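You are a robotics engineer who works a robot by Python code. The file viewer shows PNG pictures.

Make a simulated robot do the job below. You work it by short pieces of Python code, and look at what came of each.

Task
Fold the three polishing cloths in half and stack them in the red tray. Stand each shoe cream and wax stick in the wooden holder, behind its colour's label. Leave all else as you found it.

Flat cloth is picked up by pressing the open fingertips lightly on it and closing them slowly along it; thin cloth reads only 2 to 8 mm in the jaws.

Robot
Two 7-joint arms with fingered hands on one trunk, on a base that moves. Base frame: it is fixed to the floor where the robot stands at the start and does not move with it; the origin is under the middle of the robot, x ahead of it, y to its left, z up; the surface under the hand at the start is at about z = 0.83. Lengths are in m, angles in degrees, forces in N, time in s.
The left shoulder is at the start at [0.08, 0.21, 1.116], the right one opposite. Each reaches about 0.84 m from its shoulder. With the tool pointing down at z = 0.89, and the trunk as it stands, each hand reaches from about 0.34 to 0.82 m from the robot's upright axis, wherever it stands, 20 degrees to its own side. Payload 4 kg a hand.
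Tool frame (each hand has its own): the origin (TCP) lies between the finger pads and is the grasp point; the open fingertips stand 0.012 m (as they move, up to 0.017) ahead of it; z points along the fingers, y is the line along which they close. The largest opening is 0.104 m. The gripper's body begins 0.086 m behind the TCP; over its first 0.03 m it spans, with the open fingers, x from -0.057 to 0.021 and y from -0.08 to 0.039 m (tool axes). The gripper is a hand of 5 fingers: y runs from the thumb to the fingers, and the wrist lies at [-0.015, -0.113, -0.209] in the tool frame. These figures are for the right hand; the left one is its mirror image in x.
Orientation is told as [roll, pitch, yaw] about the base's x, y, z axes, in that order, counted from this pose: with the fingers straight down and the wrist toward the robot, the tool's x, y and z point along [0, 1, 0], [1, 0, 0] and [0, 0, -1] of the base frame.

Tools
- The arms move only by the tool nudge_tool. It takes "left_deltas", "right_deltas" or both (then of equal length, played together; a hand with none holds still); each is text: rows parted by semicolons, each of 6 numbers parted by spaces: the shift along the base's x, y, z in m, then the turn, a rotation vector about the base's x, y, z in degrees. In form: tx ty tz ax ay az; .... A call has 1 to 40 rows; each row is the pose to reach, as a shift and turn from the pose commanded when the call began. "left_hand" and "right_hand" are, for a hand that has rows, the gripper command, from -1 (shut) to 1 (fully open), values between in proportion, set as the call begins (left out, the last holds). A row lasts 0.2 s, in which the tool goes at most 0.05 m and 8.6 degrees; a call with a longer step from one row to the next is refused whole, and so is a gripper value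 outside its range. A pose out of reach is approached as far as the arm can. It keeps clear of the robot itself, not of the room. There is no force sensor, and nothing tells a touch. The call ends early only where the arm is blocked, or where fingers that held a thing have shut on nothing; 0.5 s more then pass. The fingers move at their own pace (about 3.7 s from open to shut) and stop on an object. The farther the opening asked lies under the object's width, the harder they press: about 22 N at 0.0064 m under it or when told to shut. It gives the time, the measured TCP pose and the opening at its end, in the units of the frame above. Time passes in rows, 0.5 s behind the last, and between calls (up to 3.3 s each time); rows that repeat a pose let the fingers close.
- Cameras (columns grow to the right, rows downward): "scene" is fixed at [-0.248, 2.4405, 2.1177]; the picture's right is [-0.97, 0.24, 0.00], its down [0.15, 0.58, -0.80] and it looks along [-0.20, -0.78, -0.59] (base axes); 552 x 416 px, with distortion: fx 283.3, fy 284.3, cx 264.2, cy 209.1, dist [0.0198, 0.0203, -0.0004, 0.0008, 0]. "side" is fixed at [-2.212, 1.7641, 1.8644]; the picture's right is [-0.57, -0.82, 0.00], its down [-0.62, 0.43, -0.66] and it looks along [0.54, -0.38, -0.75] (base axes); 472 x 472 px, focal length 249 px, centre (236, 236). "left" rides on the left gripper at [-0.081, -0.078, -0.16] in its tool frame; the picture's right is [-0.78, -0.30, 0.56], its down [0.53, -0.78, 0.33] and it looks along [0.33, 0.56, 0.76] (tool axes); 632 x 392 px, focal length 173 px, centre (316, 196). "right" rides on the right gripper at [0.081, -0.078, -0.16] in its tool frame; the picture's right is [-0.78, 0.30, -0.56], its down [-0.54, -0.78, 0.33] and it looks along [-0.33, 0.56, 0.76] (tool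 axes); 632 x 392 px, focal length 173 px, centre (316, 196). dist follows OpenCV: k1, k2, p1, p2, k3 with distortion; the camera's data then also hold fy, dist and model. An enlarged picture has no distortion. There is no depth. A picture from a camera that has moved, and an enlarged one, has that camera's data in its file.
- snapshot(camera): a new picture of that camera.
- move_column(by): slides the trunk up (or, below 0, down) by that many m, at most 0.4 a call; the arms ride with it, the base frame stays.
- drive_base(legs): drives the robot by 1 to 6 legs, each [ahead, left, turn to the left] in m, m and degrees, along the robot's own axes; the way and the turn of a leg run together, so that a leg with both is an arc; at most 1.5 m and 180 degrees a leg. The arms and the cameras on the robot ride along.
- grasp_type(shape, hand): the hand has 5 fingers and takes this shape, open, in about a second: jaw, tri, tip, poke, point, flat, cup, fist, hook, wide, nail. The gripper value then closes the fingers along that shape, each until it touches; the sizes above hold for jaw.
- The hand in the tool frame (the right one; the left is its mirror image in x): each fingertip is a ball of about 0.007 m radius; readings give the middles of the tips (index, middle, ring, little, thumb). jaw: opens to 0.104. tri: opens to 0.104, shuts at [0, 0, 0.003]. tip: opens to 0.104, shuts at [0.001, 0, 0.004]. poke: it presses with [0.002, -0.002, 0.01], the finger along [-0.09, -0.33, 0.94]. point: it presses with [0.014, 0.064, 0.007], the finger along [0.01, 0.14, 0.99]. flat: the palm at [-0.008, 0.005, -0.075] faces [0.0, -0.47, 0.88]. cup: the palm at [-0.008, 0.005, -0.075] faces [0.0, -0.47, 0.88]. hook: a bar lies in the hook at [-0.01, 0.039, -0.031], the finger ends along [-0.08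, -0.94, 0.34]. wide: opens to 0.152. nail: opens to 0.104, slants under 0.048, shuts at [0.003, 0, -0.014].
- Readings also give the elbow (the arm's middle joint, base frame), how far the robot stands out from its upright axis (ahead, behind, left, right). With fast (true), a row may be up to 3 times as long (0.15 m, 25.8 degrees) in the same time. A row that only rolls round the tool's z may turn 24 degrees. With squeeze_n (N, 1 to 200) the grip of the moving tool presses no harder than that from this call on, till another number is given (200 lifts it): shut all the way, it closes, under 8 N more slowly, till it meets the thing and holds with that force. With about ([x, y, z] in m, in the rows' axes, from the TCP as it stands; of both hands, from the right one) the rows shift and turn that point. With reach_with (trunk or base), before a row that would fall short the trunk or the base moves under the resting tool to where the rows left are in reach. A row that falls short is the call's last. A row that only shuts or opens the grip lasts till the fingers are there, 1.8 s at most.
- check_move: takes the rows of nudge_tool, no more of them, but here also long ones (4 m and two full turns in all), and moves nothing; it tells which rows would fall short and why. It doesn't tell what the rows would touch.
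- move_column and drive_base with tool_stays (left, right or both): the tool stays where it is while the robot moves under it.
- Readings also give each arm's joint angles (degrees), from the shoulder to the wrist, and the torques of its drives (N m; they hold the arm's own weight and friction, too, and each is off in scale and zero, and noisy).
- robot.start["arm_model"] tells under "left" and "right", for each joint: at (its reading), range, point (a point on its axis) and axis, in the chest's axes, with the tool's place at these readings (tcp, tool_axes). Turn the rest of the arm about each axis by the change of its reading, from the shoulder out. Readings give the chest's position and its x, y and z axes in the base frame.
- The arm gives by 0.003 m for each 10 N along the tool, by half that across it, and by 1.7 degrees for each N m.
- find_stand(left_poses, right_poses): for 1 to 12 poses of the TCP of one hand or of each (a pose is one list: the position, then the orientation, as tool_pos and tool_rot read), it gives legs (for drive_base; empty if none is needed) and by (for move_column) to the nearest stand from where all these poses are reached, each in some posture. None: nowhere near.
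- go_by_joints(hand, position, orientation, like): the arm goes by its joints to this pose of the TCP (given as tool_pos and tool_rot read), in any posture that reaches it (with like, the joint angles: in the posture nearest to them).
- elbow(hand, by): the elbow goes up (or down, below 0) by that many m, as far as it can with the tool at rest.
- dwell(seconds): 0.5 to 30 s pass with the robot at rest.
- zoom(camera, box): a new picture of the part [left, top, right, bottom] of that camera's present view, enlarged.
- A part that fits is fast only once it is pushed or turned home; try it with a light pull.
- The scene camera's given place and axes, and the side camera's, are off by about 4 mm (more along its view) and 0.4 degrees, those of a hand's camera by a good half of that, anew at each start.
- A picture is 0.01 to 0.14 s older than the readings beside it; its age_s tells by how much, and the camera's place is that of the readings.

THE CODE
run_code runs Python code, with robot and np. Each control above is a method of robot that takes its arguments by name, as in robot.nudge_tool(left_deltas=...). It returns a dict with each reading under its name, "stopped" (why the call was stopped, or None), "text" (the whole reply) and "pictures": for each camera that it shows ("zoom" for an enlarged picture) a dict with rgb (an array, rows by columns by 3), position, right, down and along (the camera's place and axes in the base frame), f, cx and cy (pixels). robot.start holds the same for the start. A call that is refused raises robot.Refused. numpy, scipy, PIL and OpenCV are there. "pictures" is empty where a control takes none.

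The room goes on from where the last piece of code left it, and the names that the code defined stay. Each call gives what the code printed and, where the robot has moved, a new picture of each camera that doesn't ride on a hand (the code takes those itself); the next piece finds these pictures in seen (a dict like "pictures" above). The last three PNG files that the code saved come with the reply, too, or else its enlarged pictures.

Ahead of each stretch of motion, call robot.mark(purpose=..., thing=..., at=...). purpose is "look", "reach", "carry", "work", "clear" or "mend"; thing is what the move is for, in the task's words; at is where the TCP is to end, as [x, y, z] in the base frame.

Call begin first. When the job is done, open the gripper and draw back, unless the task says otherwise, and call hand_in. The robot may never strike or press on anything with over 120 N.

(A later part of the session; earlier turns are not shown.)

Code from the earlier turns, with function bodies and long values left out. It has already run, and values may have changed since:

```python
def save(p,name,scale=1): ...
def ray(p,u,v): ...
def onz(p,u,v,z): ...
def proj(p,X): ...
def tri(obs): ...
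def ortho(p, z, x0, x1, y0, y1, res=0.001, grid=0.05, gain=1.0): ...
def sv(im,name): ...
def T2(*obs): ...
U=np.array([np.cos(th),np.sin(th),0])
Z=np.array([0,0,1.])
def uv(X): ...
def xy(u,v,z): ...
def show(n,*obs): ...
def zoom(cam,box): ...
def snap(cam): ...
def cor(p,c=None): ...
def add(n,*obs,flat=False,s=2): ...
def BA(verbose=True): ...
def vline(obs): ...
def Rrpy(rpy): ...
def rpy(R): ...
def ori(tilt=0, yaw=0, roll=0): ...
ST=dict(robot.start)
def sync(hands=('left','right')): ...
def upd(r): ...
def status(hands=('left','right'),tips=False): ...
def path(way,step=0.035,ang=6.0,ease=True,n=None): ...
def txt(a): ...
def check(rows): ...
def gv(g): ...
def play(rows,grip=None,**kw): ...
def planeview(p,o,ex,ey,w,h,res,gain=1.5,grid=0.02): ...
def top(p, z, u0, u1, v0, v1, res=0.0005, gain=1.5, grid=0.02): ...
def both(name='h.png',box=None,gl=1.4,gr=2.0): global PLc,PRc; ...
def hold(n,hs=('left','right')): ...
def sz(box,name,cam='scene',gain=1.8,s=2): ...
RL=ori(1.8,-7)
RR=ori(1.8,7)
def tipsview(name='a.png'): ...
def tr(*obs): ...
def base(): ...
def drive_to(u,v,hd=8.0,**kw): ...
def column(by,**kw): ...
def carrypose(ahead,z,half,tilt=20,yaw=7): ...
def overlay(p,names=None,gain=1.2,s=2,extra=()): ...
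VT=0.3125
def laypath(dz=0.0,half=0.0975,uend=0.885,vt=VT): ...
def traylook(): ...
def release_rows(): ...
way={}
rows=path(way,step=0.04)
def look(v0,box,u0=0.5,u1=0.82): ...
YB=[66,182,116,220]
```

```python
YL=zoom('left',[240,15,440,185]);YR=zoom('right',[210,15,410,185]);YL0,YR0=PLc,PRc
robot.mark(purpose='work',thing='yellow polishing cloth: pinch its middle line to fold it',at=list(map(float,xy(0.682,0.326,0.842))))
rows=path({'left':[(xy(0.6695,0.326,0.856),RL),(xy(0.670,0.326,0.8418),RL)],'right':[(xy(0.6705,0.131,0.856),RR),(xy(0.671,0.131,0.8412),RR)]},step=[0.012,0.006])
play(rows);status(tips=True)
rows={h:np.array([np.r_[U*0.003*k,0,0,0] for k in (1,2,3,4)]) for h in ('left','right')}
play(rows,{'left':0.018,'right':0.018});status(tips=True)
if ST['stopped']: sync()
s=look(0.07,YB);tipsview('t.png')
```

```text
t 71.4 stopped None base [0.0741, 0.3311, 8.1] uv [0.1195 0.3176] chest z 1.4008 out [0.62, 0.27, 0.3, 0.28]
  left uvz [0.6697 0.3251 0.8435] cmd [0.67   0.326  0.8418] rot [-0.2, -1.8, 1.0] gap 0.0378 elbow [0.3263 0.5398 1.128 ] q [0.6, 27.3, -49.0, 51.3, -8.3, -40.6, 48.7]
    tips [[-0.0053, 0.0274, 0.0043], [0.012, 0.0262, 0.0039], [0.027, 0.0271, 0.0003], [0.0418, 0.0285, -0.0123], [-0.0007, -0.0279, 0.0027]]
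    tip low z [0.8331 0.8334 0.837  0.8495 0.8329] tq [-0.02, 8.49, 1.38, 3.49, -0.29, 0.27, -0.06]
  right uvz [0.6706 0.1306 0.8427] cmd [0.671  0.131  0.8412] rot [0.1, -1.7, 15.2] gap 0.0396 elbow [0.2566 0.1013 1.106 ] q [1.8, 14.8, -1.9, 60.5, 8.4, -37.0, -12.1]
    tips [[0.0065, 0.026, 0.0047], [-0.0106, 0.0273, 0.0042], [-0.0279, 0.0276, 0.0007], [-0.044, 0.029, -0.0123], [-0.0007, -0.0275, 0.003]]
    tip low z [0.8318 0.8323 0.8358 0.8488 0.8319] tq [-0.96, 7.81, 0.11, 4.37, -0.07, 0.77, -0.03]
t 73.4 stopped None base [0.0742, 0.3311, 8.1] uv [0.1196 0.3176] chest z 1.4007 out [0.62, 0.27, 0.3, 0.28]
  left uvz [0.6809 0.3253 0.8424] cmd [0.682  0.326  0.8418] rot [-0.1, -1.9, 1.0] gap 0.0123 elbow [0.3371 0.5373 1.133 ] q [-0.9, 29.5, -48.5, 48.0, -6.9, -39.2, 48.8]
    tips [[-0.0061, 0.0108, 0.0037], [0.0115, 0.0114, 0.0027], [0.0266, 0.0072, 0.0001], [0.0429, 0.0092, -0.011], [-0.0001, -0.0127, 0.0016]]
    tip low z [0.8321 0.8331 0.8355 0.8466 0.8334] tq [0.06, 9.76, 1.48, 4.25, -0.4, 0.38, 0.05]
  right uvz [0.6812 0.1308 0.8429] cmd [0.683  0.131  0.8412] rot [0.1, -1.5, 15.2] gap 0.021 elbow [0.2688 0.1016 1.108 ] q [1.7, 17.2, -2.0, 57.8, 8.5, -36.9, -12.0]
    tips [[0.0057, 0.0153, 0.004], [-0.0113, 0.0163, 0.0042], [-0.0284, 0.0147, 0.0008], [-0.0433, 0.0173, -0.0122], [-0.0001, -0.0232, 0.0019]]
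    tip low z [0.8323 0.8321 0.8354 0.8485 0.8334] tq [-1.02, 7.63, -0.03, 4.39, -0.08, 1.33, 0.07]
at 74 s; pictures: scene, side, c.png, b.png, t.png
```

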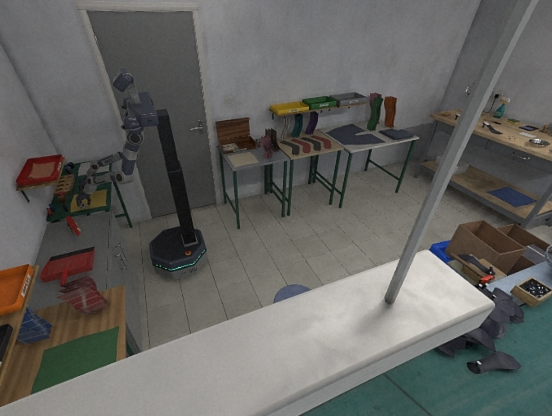

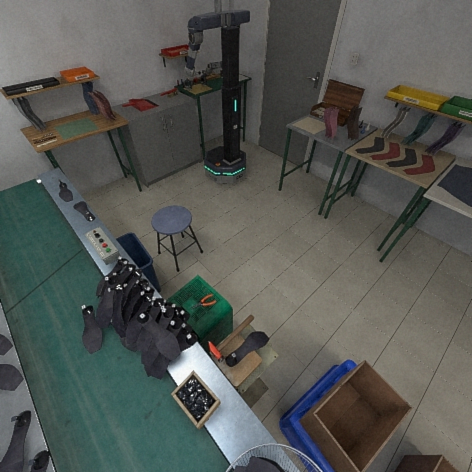

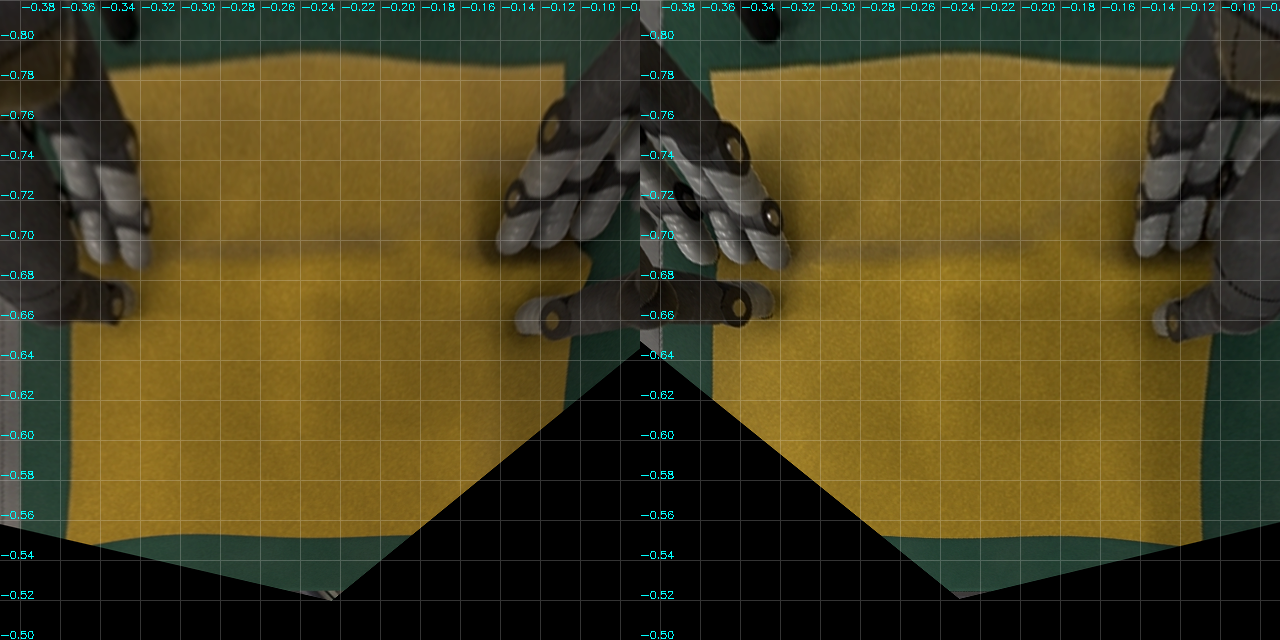

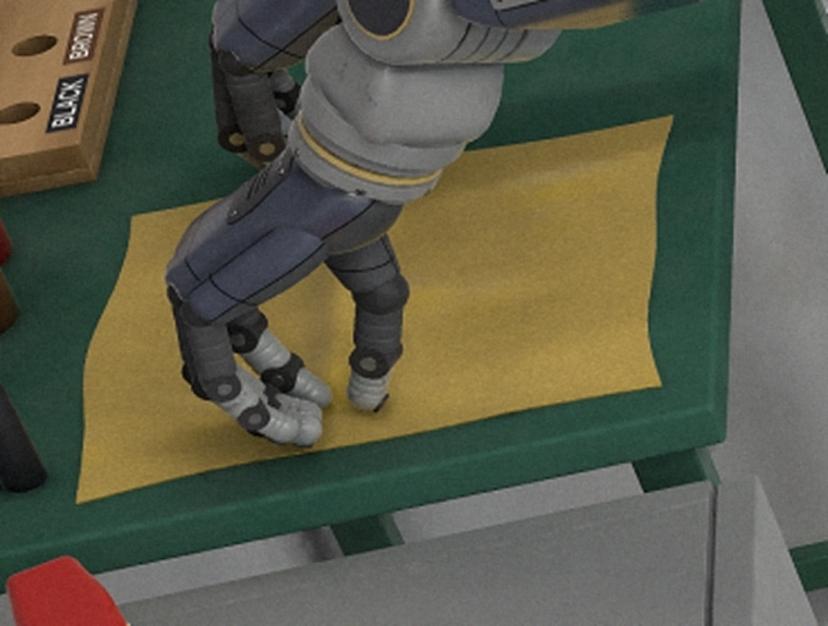

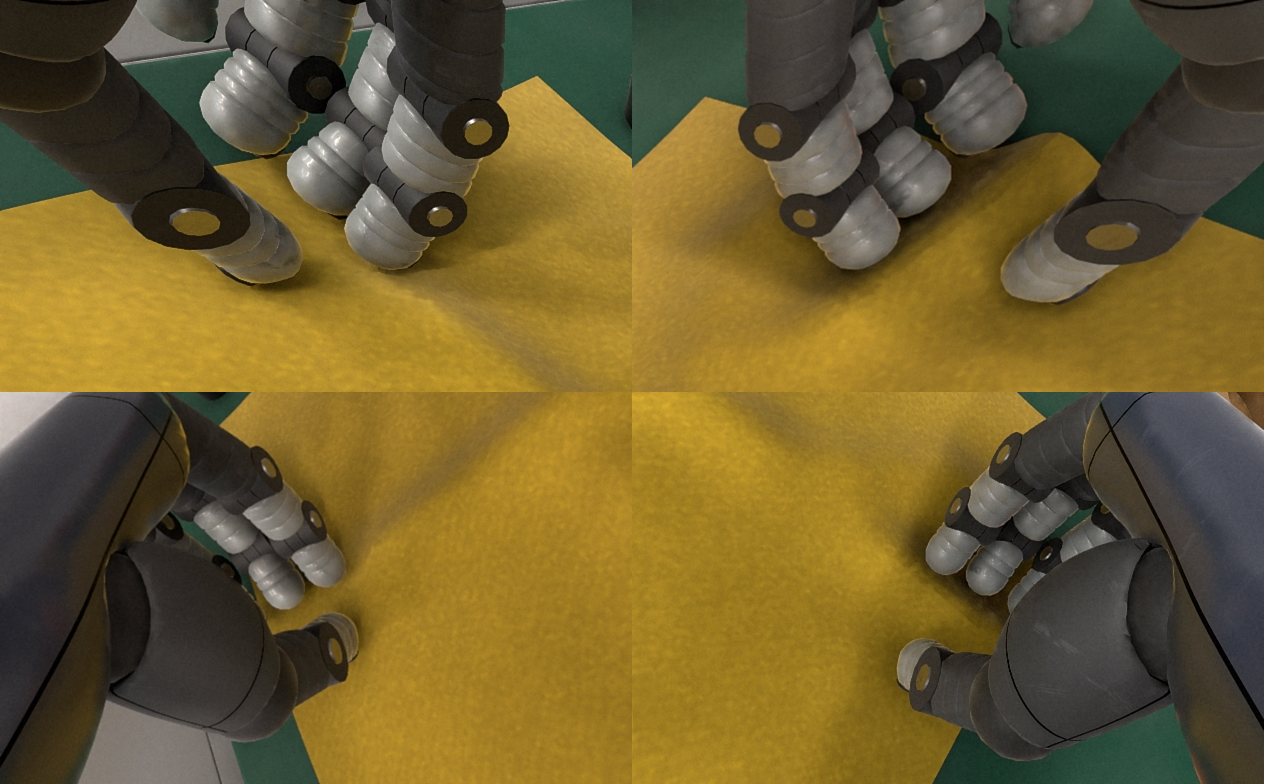

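```python
robot.mark(purpose='mend',thing='yellow polishing cloth: left thumb slid, set it back',at=list(map(float,xy(0.678,0.326,0.842))))
rl=np.array([np.r_[U*a+Z*b,0,0,0] for a,b in ((0,0.008),(-0.001,0.011),(-0.003,0.011),(-0.004,0.010),(-0.004,0.006),(-0.004,0.002),(-0.004,-0.0006))])
rr=np.array([np.r_[U*a,0,0,0] for a in (0.002,0.004,0.006,0.006,0.006,0.006,0.006)])
play({'left':rl,'right':rr},{'left':0.036,'right':0});status(tips=True)
if ST['stopped']: sync()
s=look(0.07,YB);tipsview('t.png')
```

```text
t 75.4 stopped None base [0.0742, 0.3311, 8.1] uv [0.1196 0.3176] chest z 1.4008 out [0.62, 0.27, 0.3, 0.28]
  left uvz [0.6779 0.3256 0.8432] cmd [0.678  0.326  0.8412] rot [-0.1, -1.8, 1.0] gap 0.0378 elbow [0.3341 0.5377 1.132 ] q [-0.5, 28.8, -48.3, 49.1, -7.3, -39.7, 48.3]
    tips [[-0.0061, 0.0252, 0.0041], [0.0112, 0.0255, 0.0038], [0.0264, 0.0252, -0.0002], [0.042, 0.0262, -0.013], [0.0001, -0.0275, 0.003]]
    tip low z [0.8329 0.8332 0.8371 0.8499 0.8323] tq [0.03, 8.75, 1.41, 3.72, -0.33, 0.21, -0.06]
  right uvz [0.6878 0.1309 0.8427] cmd [0.689  0.131  0.8412] rot [0.1, -1.7, 15.2] gap 0.0 elbow [0.2747 0.1008 1.11  ] q [1.6, 18.4, -2.0, 56.2, 8.6, -36.3, -12.1]
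    tips [[0.0058, -0.0003, 0.0039], [-0.0125, -0.0024, 0.0033], [-0.0274, -0.0002, 0.0003], [-0.0426, 0.0027, -0.0119], [0.001, -0.013, 0.0037]]
    tip low z [0.8318 0.8323 0.8353 0.8476 0.8316] tq [-1.15, 7.72, -0.59, 3.9, -0.03, 0.81, -0.03]
at 75 s; pictures: scene, side, c.png, b.png, t.png
```

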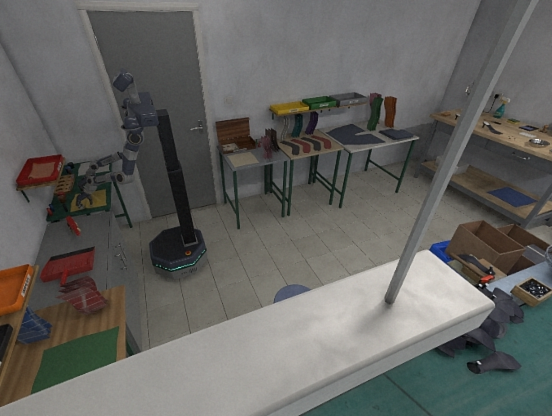

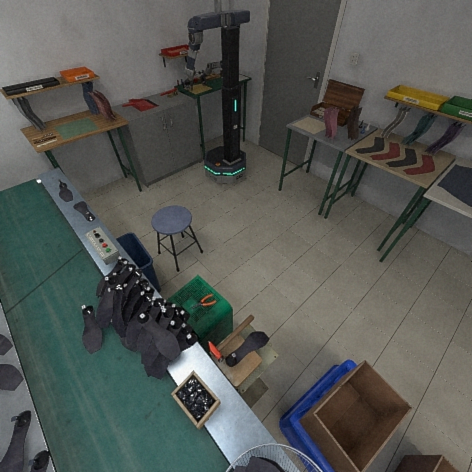

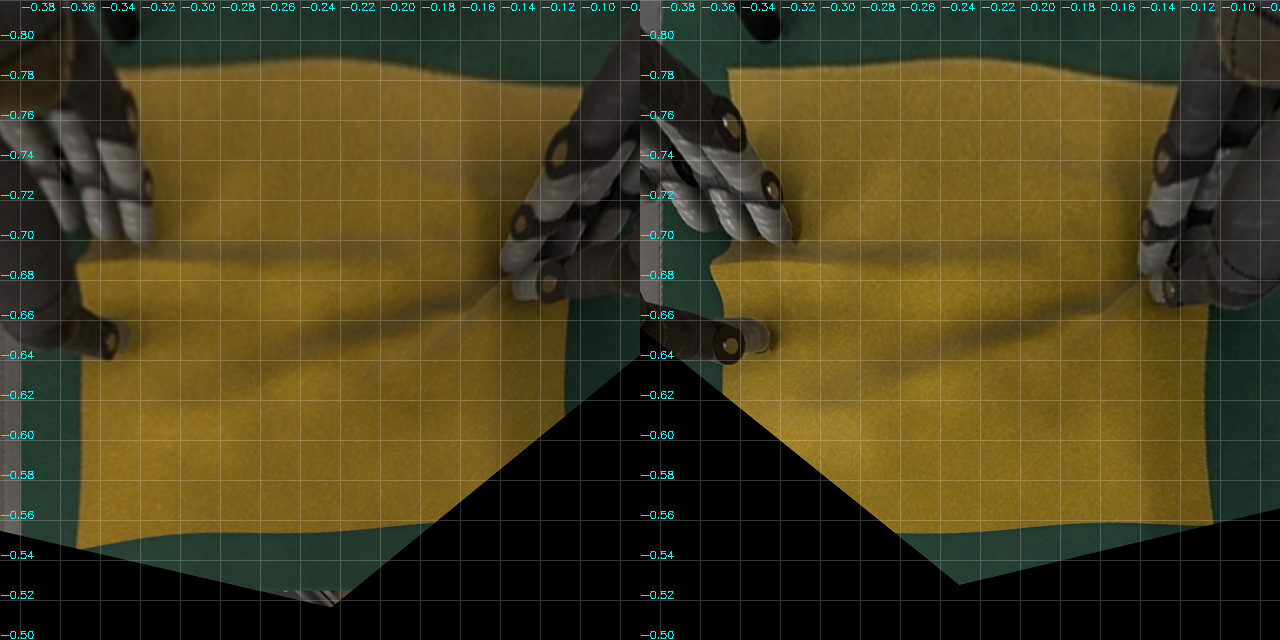

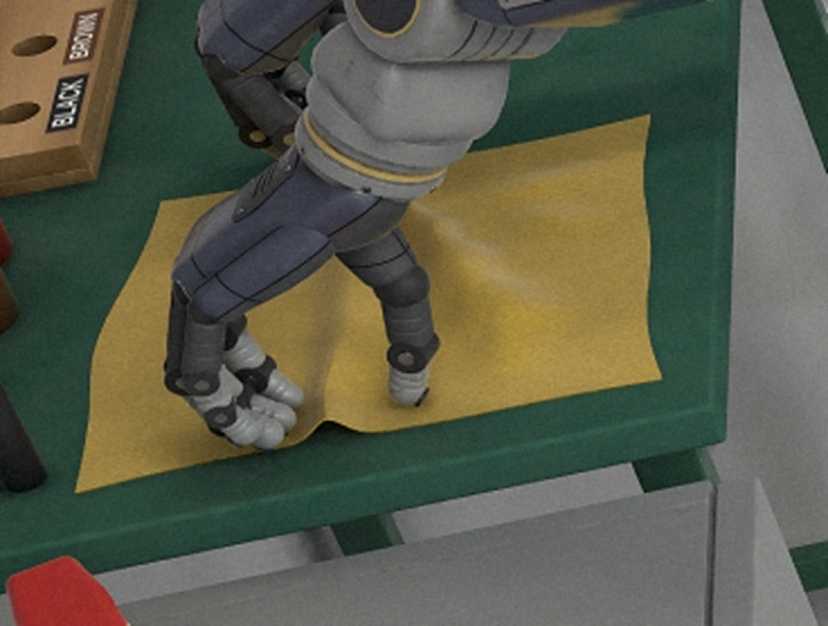

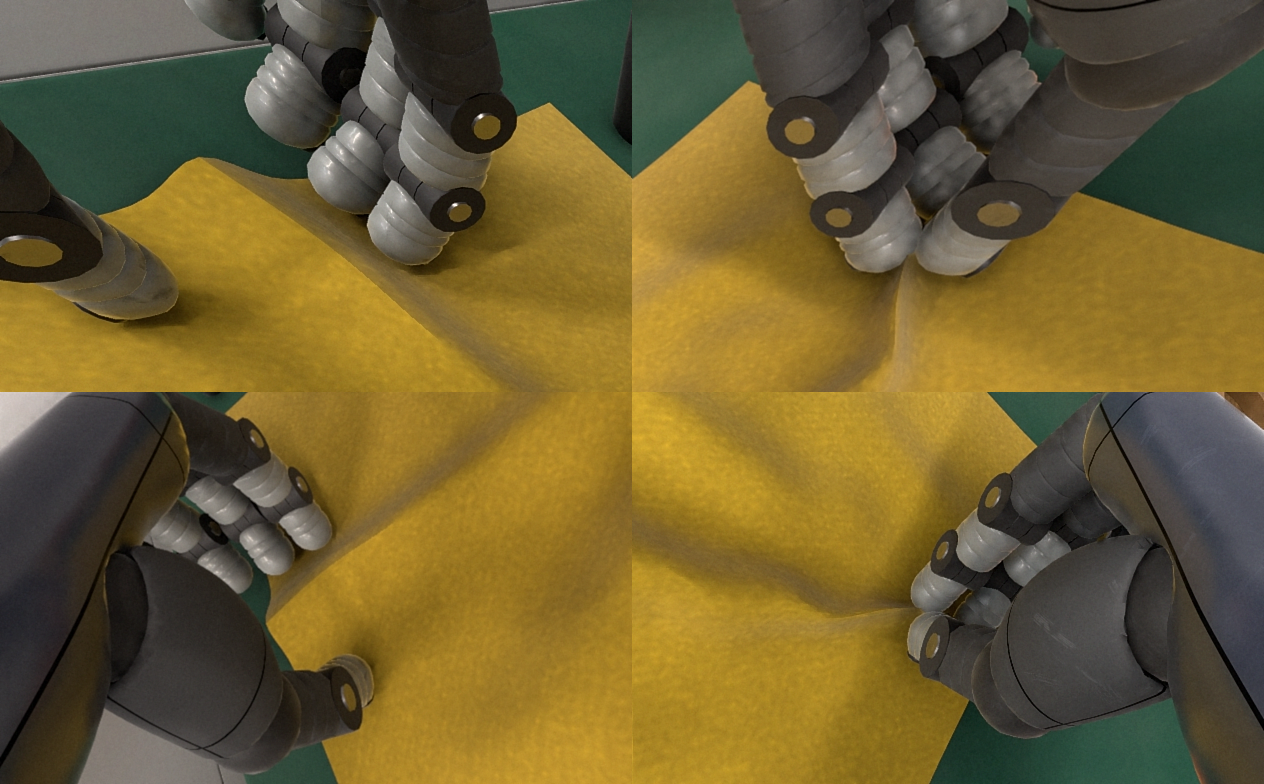

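```python
robot.mark(purpose='work',thing='yellow polishing cloth: pinch its middle line to fold it',at=list(map(float,xy(0.689,0.326,0.842))))
rl=np.array([np.r_[U*a,0,0,0] for a in (0.003,0.006,0.009,0.011,0.011,0.011,0.011)])
play({'left':rl},{'left':0});status(tips=True)
if ST['stopped']: sync()
s=look(0.07,YB);tipsview('t.png')
```

```text
t 77.3 stopped None base [0.0742, 0.3311, 8.1] uv [0.1196 0.3176] chest z 1.4007 out [0.61, 0.27, 0.3, 0.28]
  left uvz [0.6879 0.3247 0.8437] cmd [0.689  0.326  0.8412] rot [-0.2, -1.6, 0.9] gap 0.0075 elbow [0.3447 0.5342 1.137 ] q [-1.9, 31.1, -47.8, 46.0, -5.3, -38.7, 47.8]
    tips [[-0.0057, 0.0034, 0.0036], [0.0115, -0.0005, 0.0038], [0.0276, 0.0005, -0.0003], [0.0421, 0.0021, -0.0119], [0.0, -0.0314, 0.004]]
    tip low z [0.8332 0.8328 0.8369 0.8485 0.8318] tq [0.72, 8.95, 1.53, 3.34, -0.55, 0.36, -0.06]
  right uvz [0.6878 0.131  0.8428] cmd [0.689  0.131  0.8412] rot [0.1, -1.8, 15.2] gap 0.0 elbow [0.2748 0.1017 1.11  ] q [1.6, 18.5, -2.0, 56.0, 8.6, -36.2, -12.1]
    tips [[0.0058, -0.0003, 0.0039], [-0.0125, -0.0024, 0.0033], [-0.0274, -0.0002, 0.0003], [-0.0426, 0.0027, -0.0119], [0.0005, -0.013, 0.0029]]
    tip low z [0.8319 0.8324 0.8354 0.8477 0.8325] tq [-0.78, 7.31, 0.16, 4.87, -0.04, 0.76, 0.04]
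at 78 s; pictures: scene, side, c.png, b.png, t.png
```

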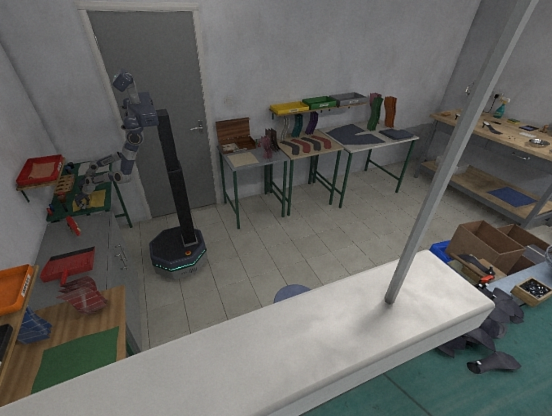

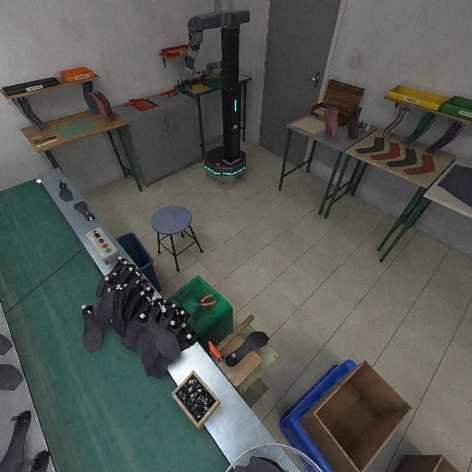

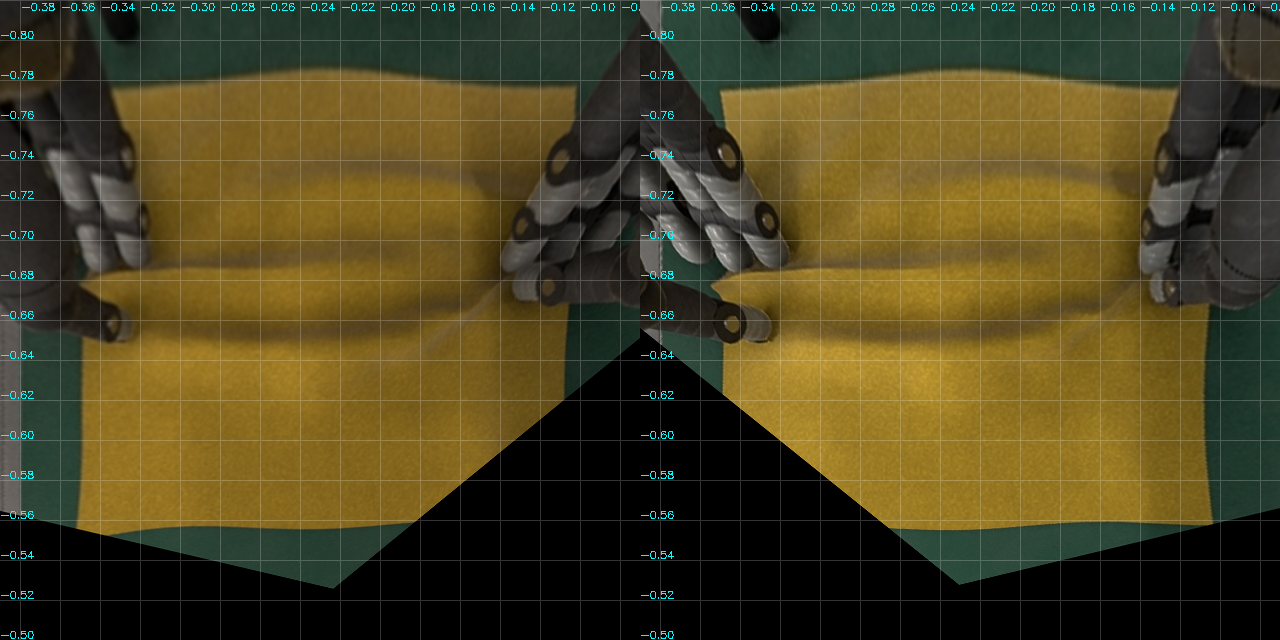

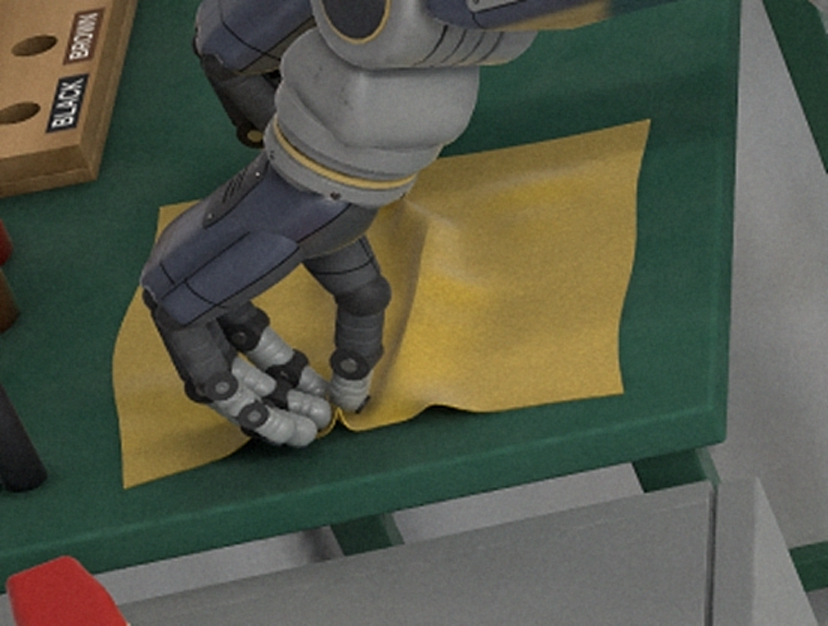

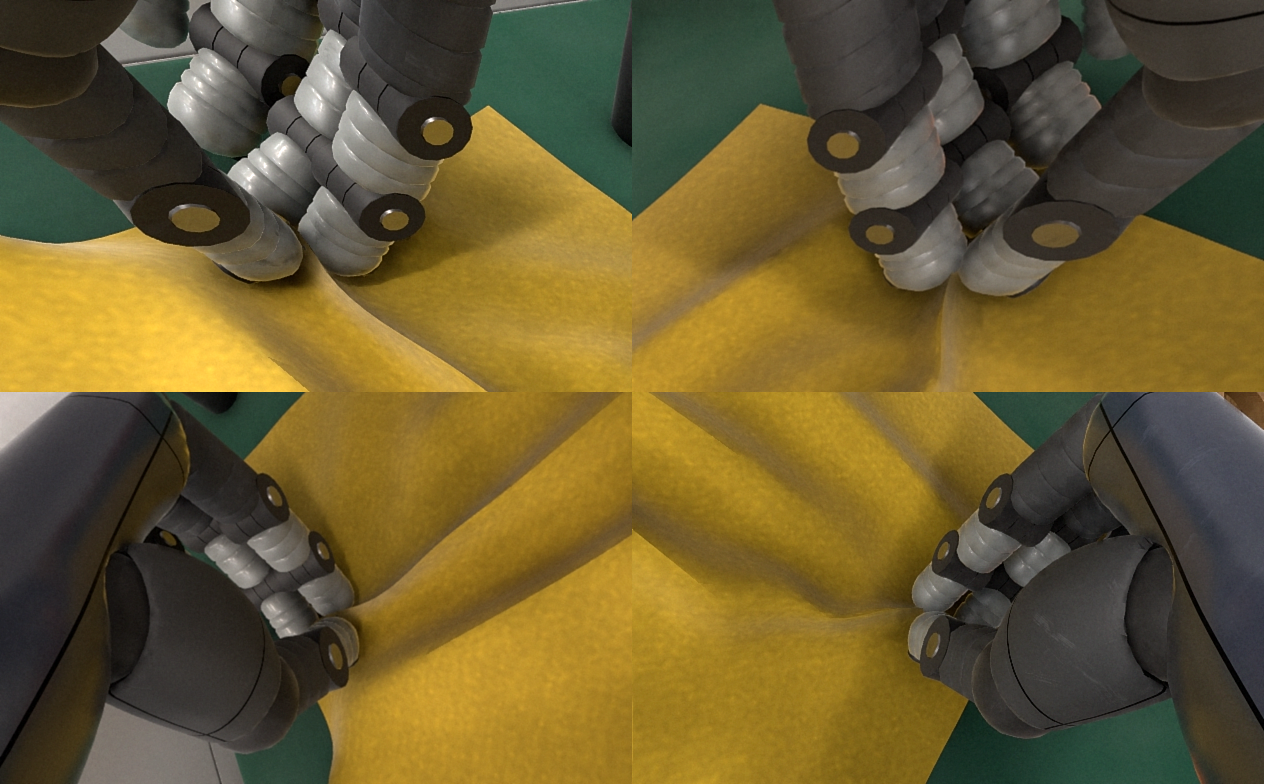

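```python
robot.mark(purpose='work',thing='yellow polishing cloth: lift its middle so that it folds',at=list(map(float,xy(0.65,0.335,1.0))))
way={h:[(xy(0.686,v,0.87),R_),(xy(0.672,v,0.95),R_),(xy(0.65,v+0.01,1.0),R_)] for h,v,R_ in (('left',0.326,RL),('right',0.131,RR))}
play(path(way,step=[0.009,0.018,0.02]));status(tips=True)
if ST['stopped']: sync()
both('a.png',gl=1.3,gr=1.6)
s=sz([60,165,110,215],'b.png',s=1.5,gain=1.5)
d=sz([175,60,225,110],'c.png',cam='side',s=1.5,gain=1.5)
```

```text
t 81.0 stopped None base [0.0742, 0.3311, 8.1] uv [0.1196 0.3176] chest z 1.4007 out [0.57, 0.27, 0.31, 0.28]
  left uvz [0.65   0.3361 1.0003] cmd [0.65  0.336 1.   ] rot [-0.1, -1.9, 1.0] gap 0.0003 elbow [0.3137 0.5578 1.124 ] q [9.6, 25.4, -48.3, 85.5, -2.4, -69.6, 34.9]
    tips [[-0.0071, -0.0006, 0.0034], [0.01, -0.0023, 0.0029], [0.0276, 0.0005, -0.0003], [0.0421, 0.0021, -0.0119], [-0.0011, -0.014, 0.0027]]
    tip low z [0.9899 0.9903 0.9936 1.0052 0.9901] tq [-0.07, 8.37, 1.97, 4.35, -0.45, 0.53, 0.02]
  right uvz [0.6493 0.1408 1.0002] cmd [0.65  0.141 1.   ] rot [0.1, -1.8, 15.2] gap 0.0 elbow [0.2467 0.1027 1.104 ] q [0.7, 13.0, -2.4, 93.2, 4.5, -67.5, -5.8]
    tips [[0.0058, -0.0003, 0.0039], [-0.0125, -0.0024, 0.0033], [-0.0274, -0.0002, 0.0003], [-0.0426, 0.0027, -0.0119], [0.0005, -0.013, 0.0029]]
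    tip low z [0.9893 0.9898 0.9928 1.0051 0.9899] tq [-1.15, 8.26, -0.39, 4.81, -0.09, 0.99, 0.09]
at 82 s; pictures: scene, side, a.png, b.png, c.png
```

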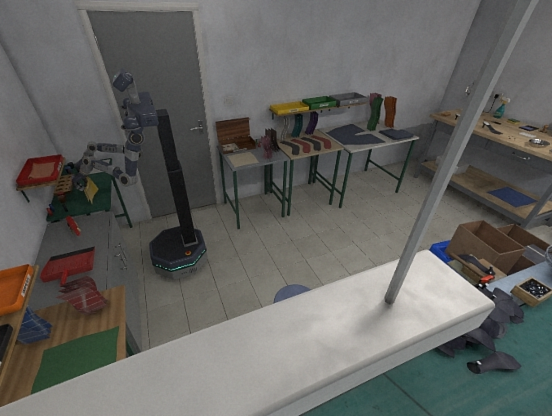

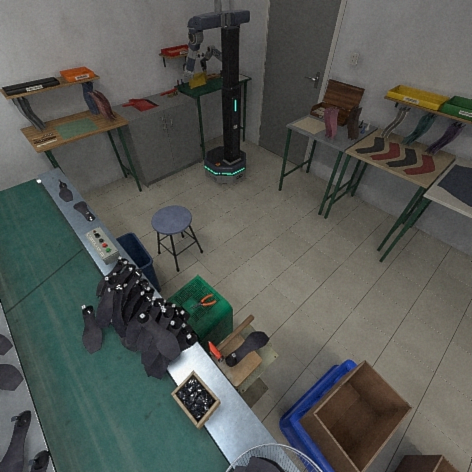

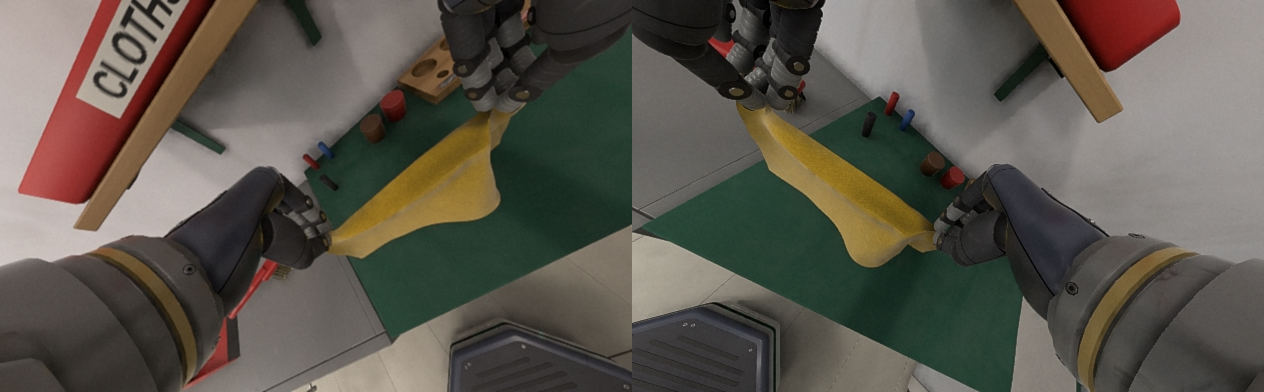

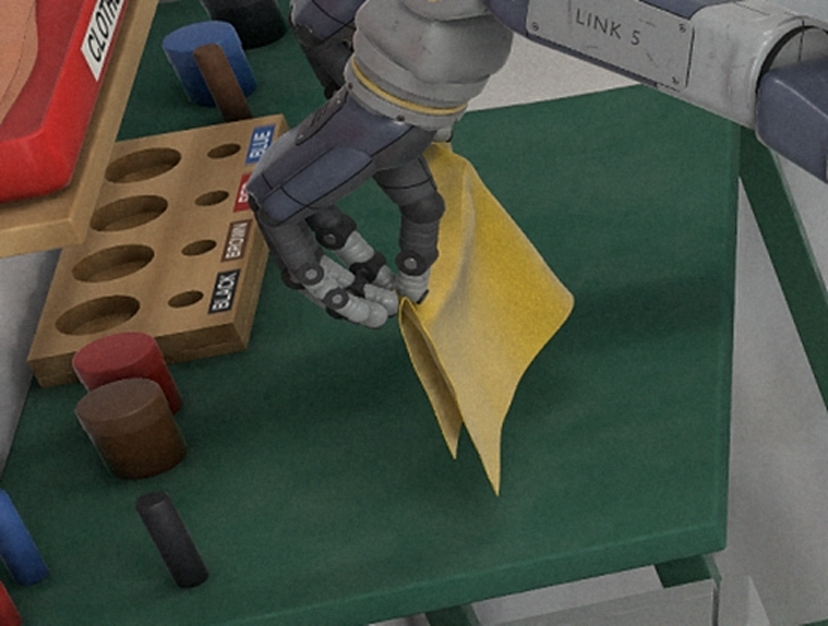

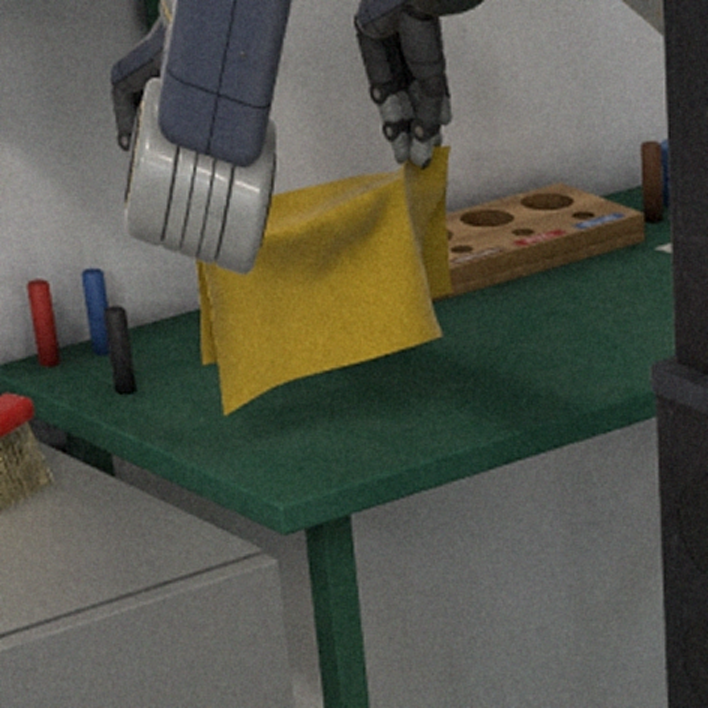

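```python
print('near-left');tr((s,498,496,1.5),(d,224,414,1.5),(PLc,364,259,1),(PRc,770-632,171,1))
print('far-left');tr((s,456,459,1.5),(d,203,363,1.5))
print('bulge');tr((s,574,300,1.5),(d,441,335,1.5),(PLc,497,205,1))
print('right corner');tr((d,452,292,1.5),(PRc,922-632,252,1))
a=zoom('left',[420,70,560,230]);b=zoom('right',[190,190,330,290])
sv(np.hstack([np.clip(a['rgb']*1.6,0,255),np.clip(b['rgb']*1.8,0,255)]).astype(np.uint8),'a.png')
```

```text
near-left
[0.6337 0.3508 0.8571] [ 0.5 -0.8  1.9  1.5 -1.7 -0.6 -0.1 -0. ]
far-left
[0.6444 0.36   0.8932] [-0.2 -0.9 -0.2  0.8]
bulge
[0.5952 0.1667 0.8806] [-1.3 -3.6 -0.7  3.2 -0.   0.2]
right corner
[0.6496 0.1115 0.8909] [-0.8  0.1  0.2  0.6]
at 82 s; pictures: a.png
```

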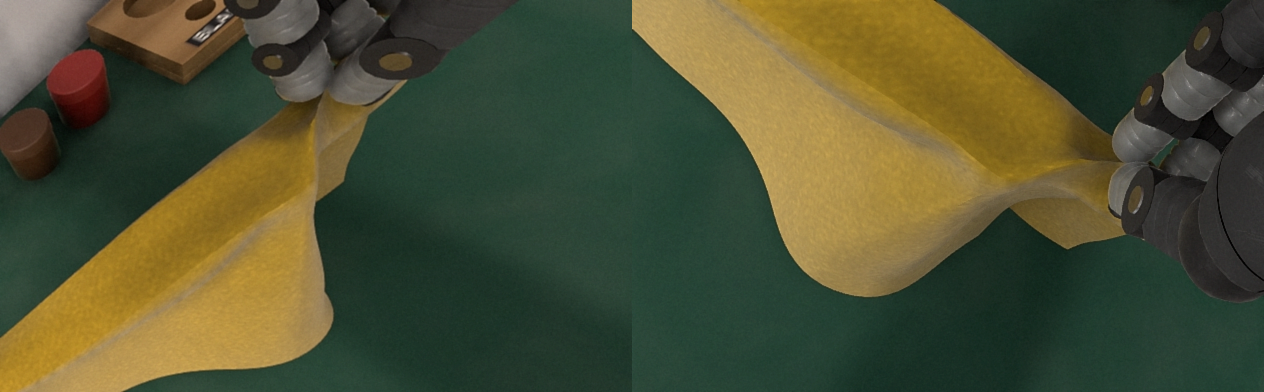

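```python
robot.mark(purpose='carry',thing='folded yellow polishing cloth to the red tray',at=list(map(float,xy(0.78,0.414,1.19))))
way={}
for h,sg in (('left',1),('right',-1)):
    way[h]=[(xy(0.645,0.27+sg*0.101,1.16),ori(15,-sg*4)),(xy(0.68,0.305+sg*0.1025,1.32),ori(27,-sg*3)),(xy(0.72,0.3125+sg*0.1025,1.365),ori(30,-sg*3))]
rows=path(way,step=0.028);check(rows)
play(rows);status(tips=False)
if ST['stopped']: sync()
both('a.png',gl=1.1,gr=1.3)
s=sz([20,120,90,180],'b.png',s=1.5,gain=1.3)
d=sz([160,15,220,75],'c.png',cam='side',s=1.5,gain=1.3)
```

```text
every row is in reach
left fingertips at the last pose, as now bent (base frame): [[0.656, 0.504, 1.362], [0.653, 0.521, 1.361], [0.653, 0.539, 1.365], [0.647, 0.552, 1.377], [0.644, 0.509, 1.357]]
right fingertips at the last pose, as now bent (base frame): [[0.684, 0.314, 1.362], [0.685, 0.296, 1.361], [0.689, 0.281, 1.365], [0.687, 0.265, 1.376], [0.674, 0.306, 1.356]]
t 85.6 stopped None base [0.0742, 0.3311, 8.1] uv [0.1196 0.3176] chest z 1.4007 out [0.62, 0.27, 0.33, 0.28]
  left uvz [0.7202 0.4148 1.3659] cmd [0.72  0.415 1.365] rot [-0.3, -29.7, 5.2] gap 0.0003 elbow [0.4454 0.5827 1.236 ] q [11.1, 60.1, -32.1, 104.2, 7.5, -92.1, 27.2]
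  right uvz [0.7189 0.2116 1.3662] cmd [0.72  0.21  1.365] rot [0.0, -29.7, 11.0] gap 0.0 elbow [0.4275 0.1389 1.209 ] q [-9.5, 54.0, -6.4, 104.2, -7.1, -92.2, 8.5]
at 86 s; pictures: scene, side, a.png, b.png, c.png
```

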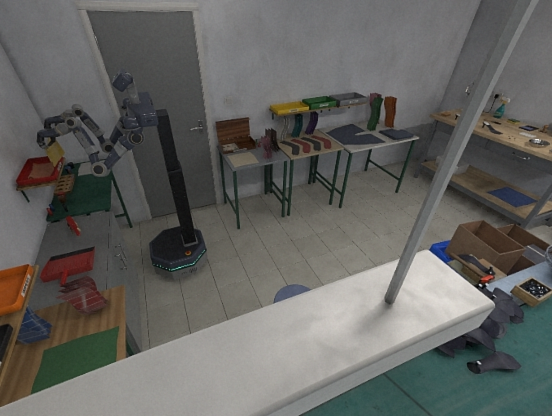

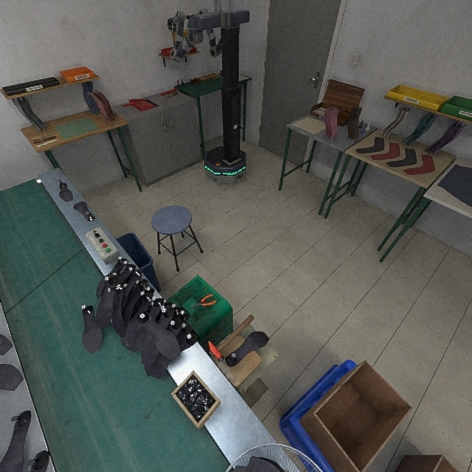

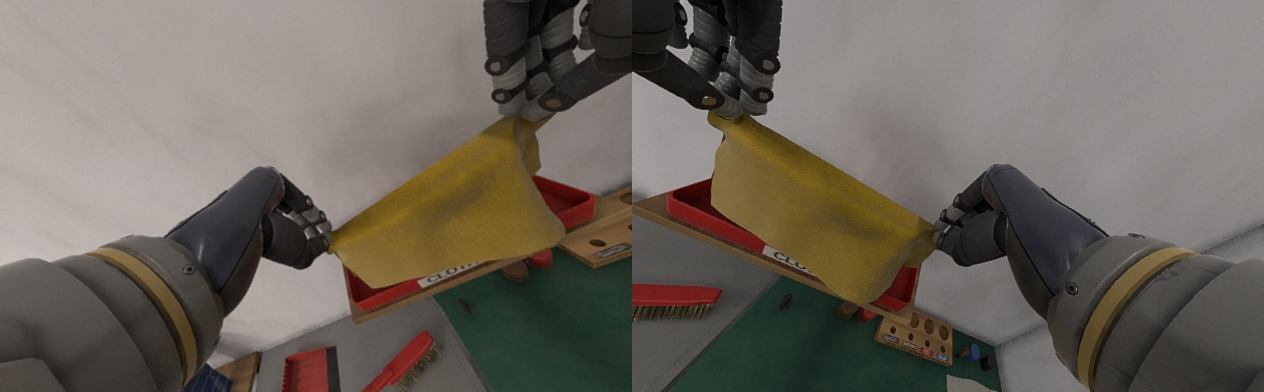

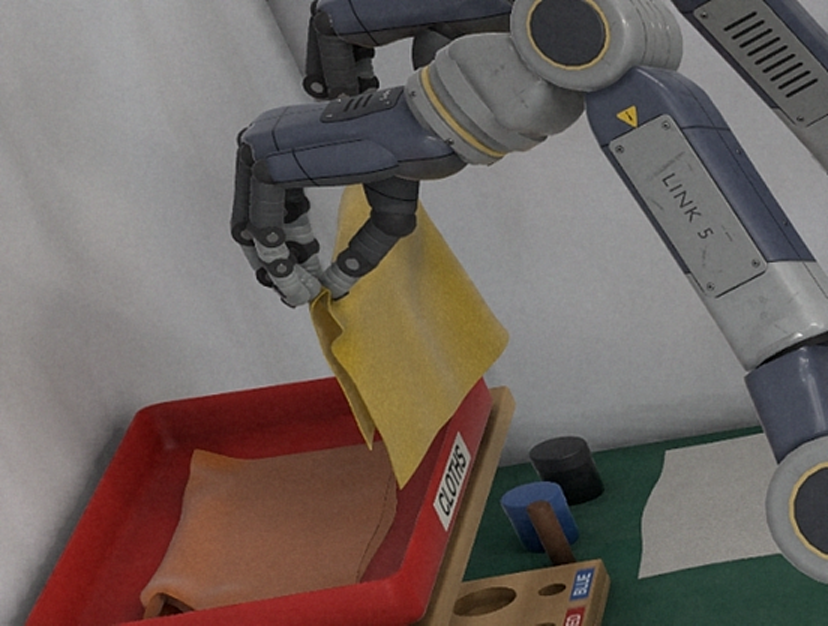

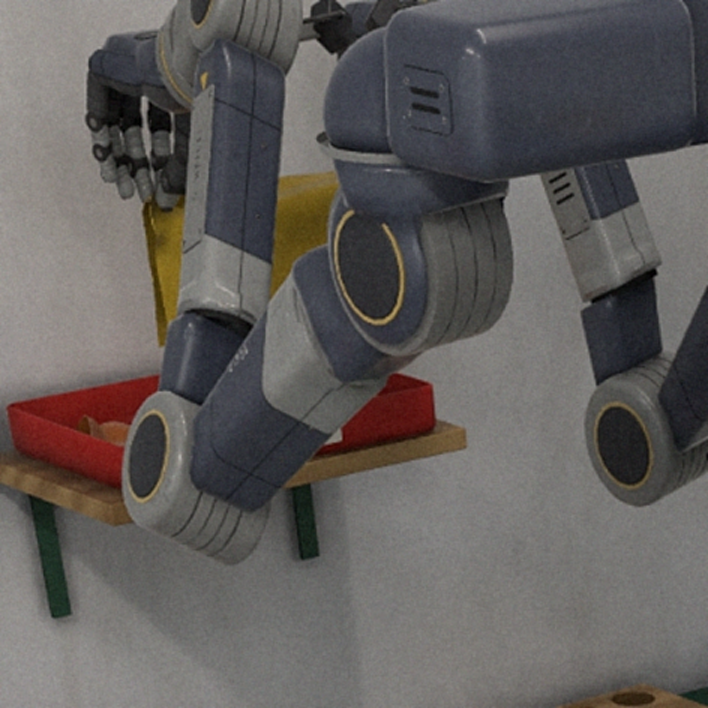

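```python
def pair(pts,half=0.1025,yaw=3,vt=VT+0.006):
    return {h:[(xy(u,vt+sg*half,z),ori(t,-sg*yaw)) for u,z,t in pts] for h,sg in (('left',1),('right',-1))}
rows=path(pair([(0.84,1.358,40),(0.902,1.338,45),(0.909,1.308,45),(0.885,1.297,38),(0.85,1.283,26)],vt=0.316),step=[0.03,0.018,0.01,0.01,0.01],ang=4);check(rows)
play(rows);status(tips=False)
if ST['stopped']: sync()
both('a.png',gl=1.3,gr=1.5)
s=sz([10,135,72,190],'b.png',s=2,gain=1.4)
d=sz([158,25,203,70],'c.png',cam='side',s=1.5,gain=1.3)
```

```text
every row is in reach
left fingertips at the last pose, as now bent (base frame): [[0.784, 0.525, 1.28], [0.781, 0.542, 1.279], [0.781, 0.56, 1.283], [0.776, 0.574, 1.295], [0.772, 0.53, 1.275]]
right fingertips at the last pose, as now bent (base frame): [[0.812, 0.336, 1.28], [0.814, 0.318, 1.279], [0.817, 0.302, 1.283], [0.816, 0.287, 1.295], [0.801, 0.328, 1.275]]
t 90.5 stopped None base [0.0742, 0.3311, 8.1] uv [0.1196 0.3176] chest z 1.4006 out [0.76, 0.27, 0.33, 0.28]
  left uvz [0.8506 0.4182 1.2838] cmd [0.85   0.4185 1.283 ] rot [-0.3, -26.2, 5.2] gap 0.0003 elbow [0.4512 0.5738 1.242 ] q [8.9, 61.3, -32.9, 72.7, 8.7, -65.9, 24.6]
  right uvz [0.8498 0.2149 1.2831] cmd [0.85   0.2135 1.283 ] rot [0.2, -26.0, 11.2] gap 0.0 elbow [0.438  0.1344 1.22  ] q [-7.8, 56.8, -5.0, 72.2, -4.6, -66.3, 8.9]
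at 91 s; pictures: scene, side, a.png, b.png, c.png
```

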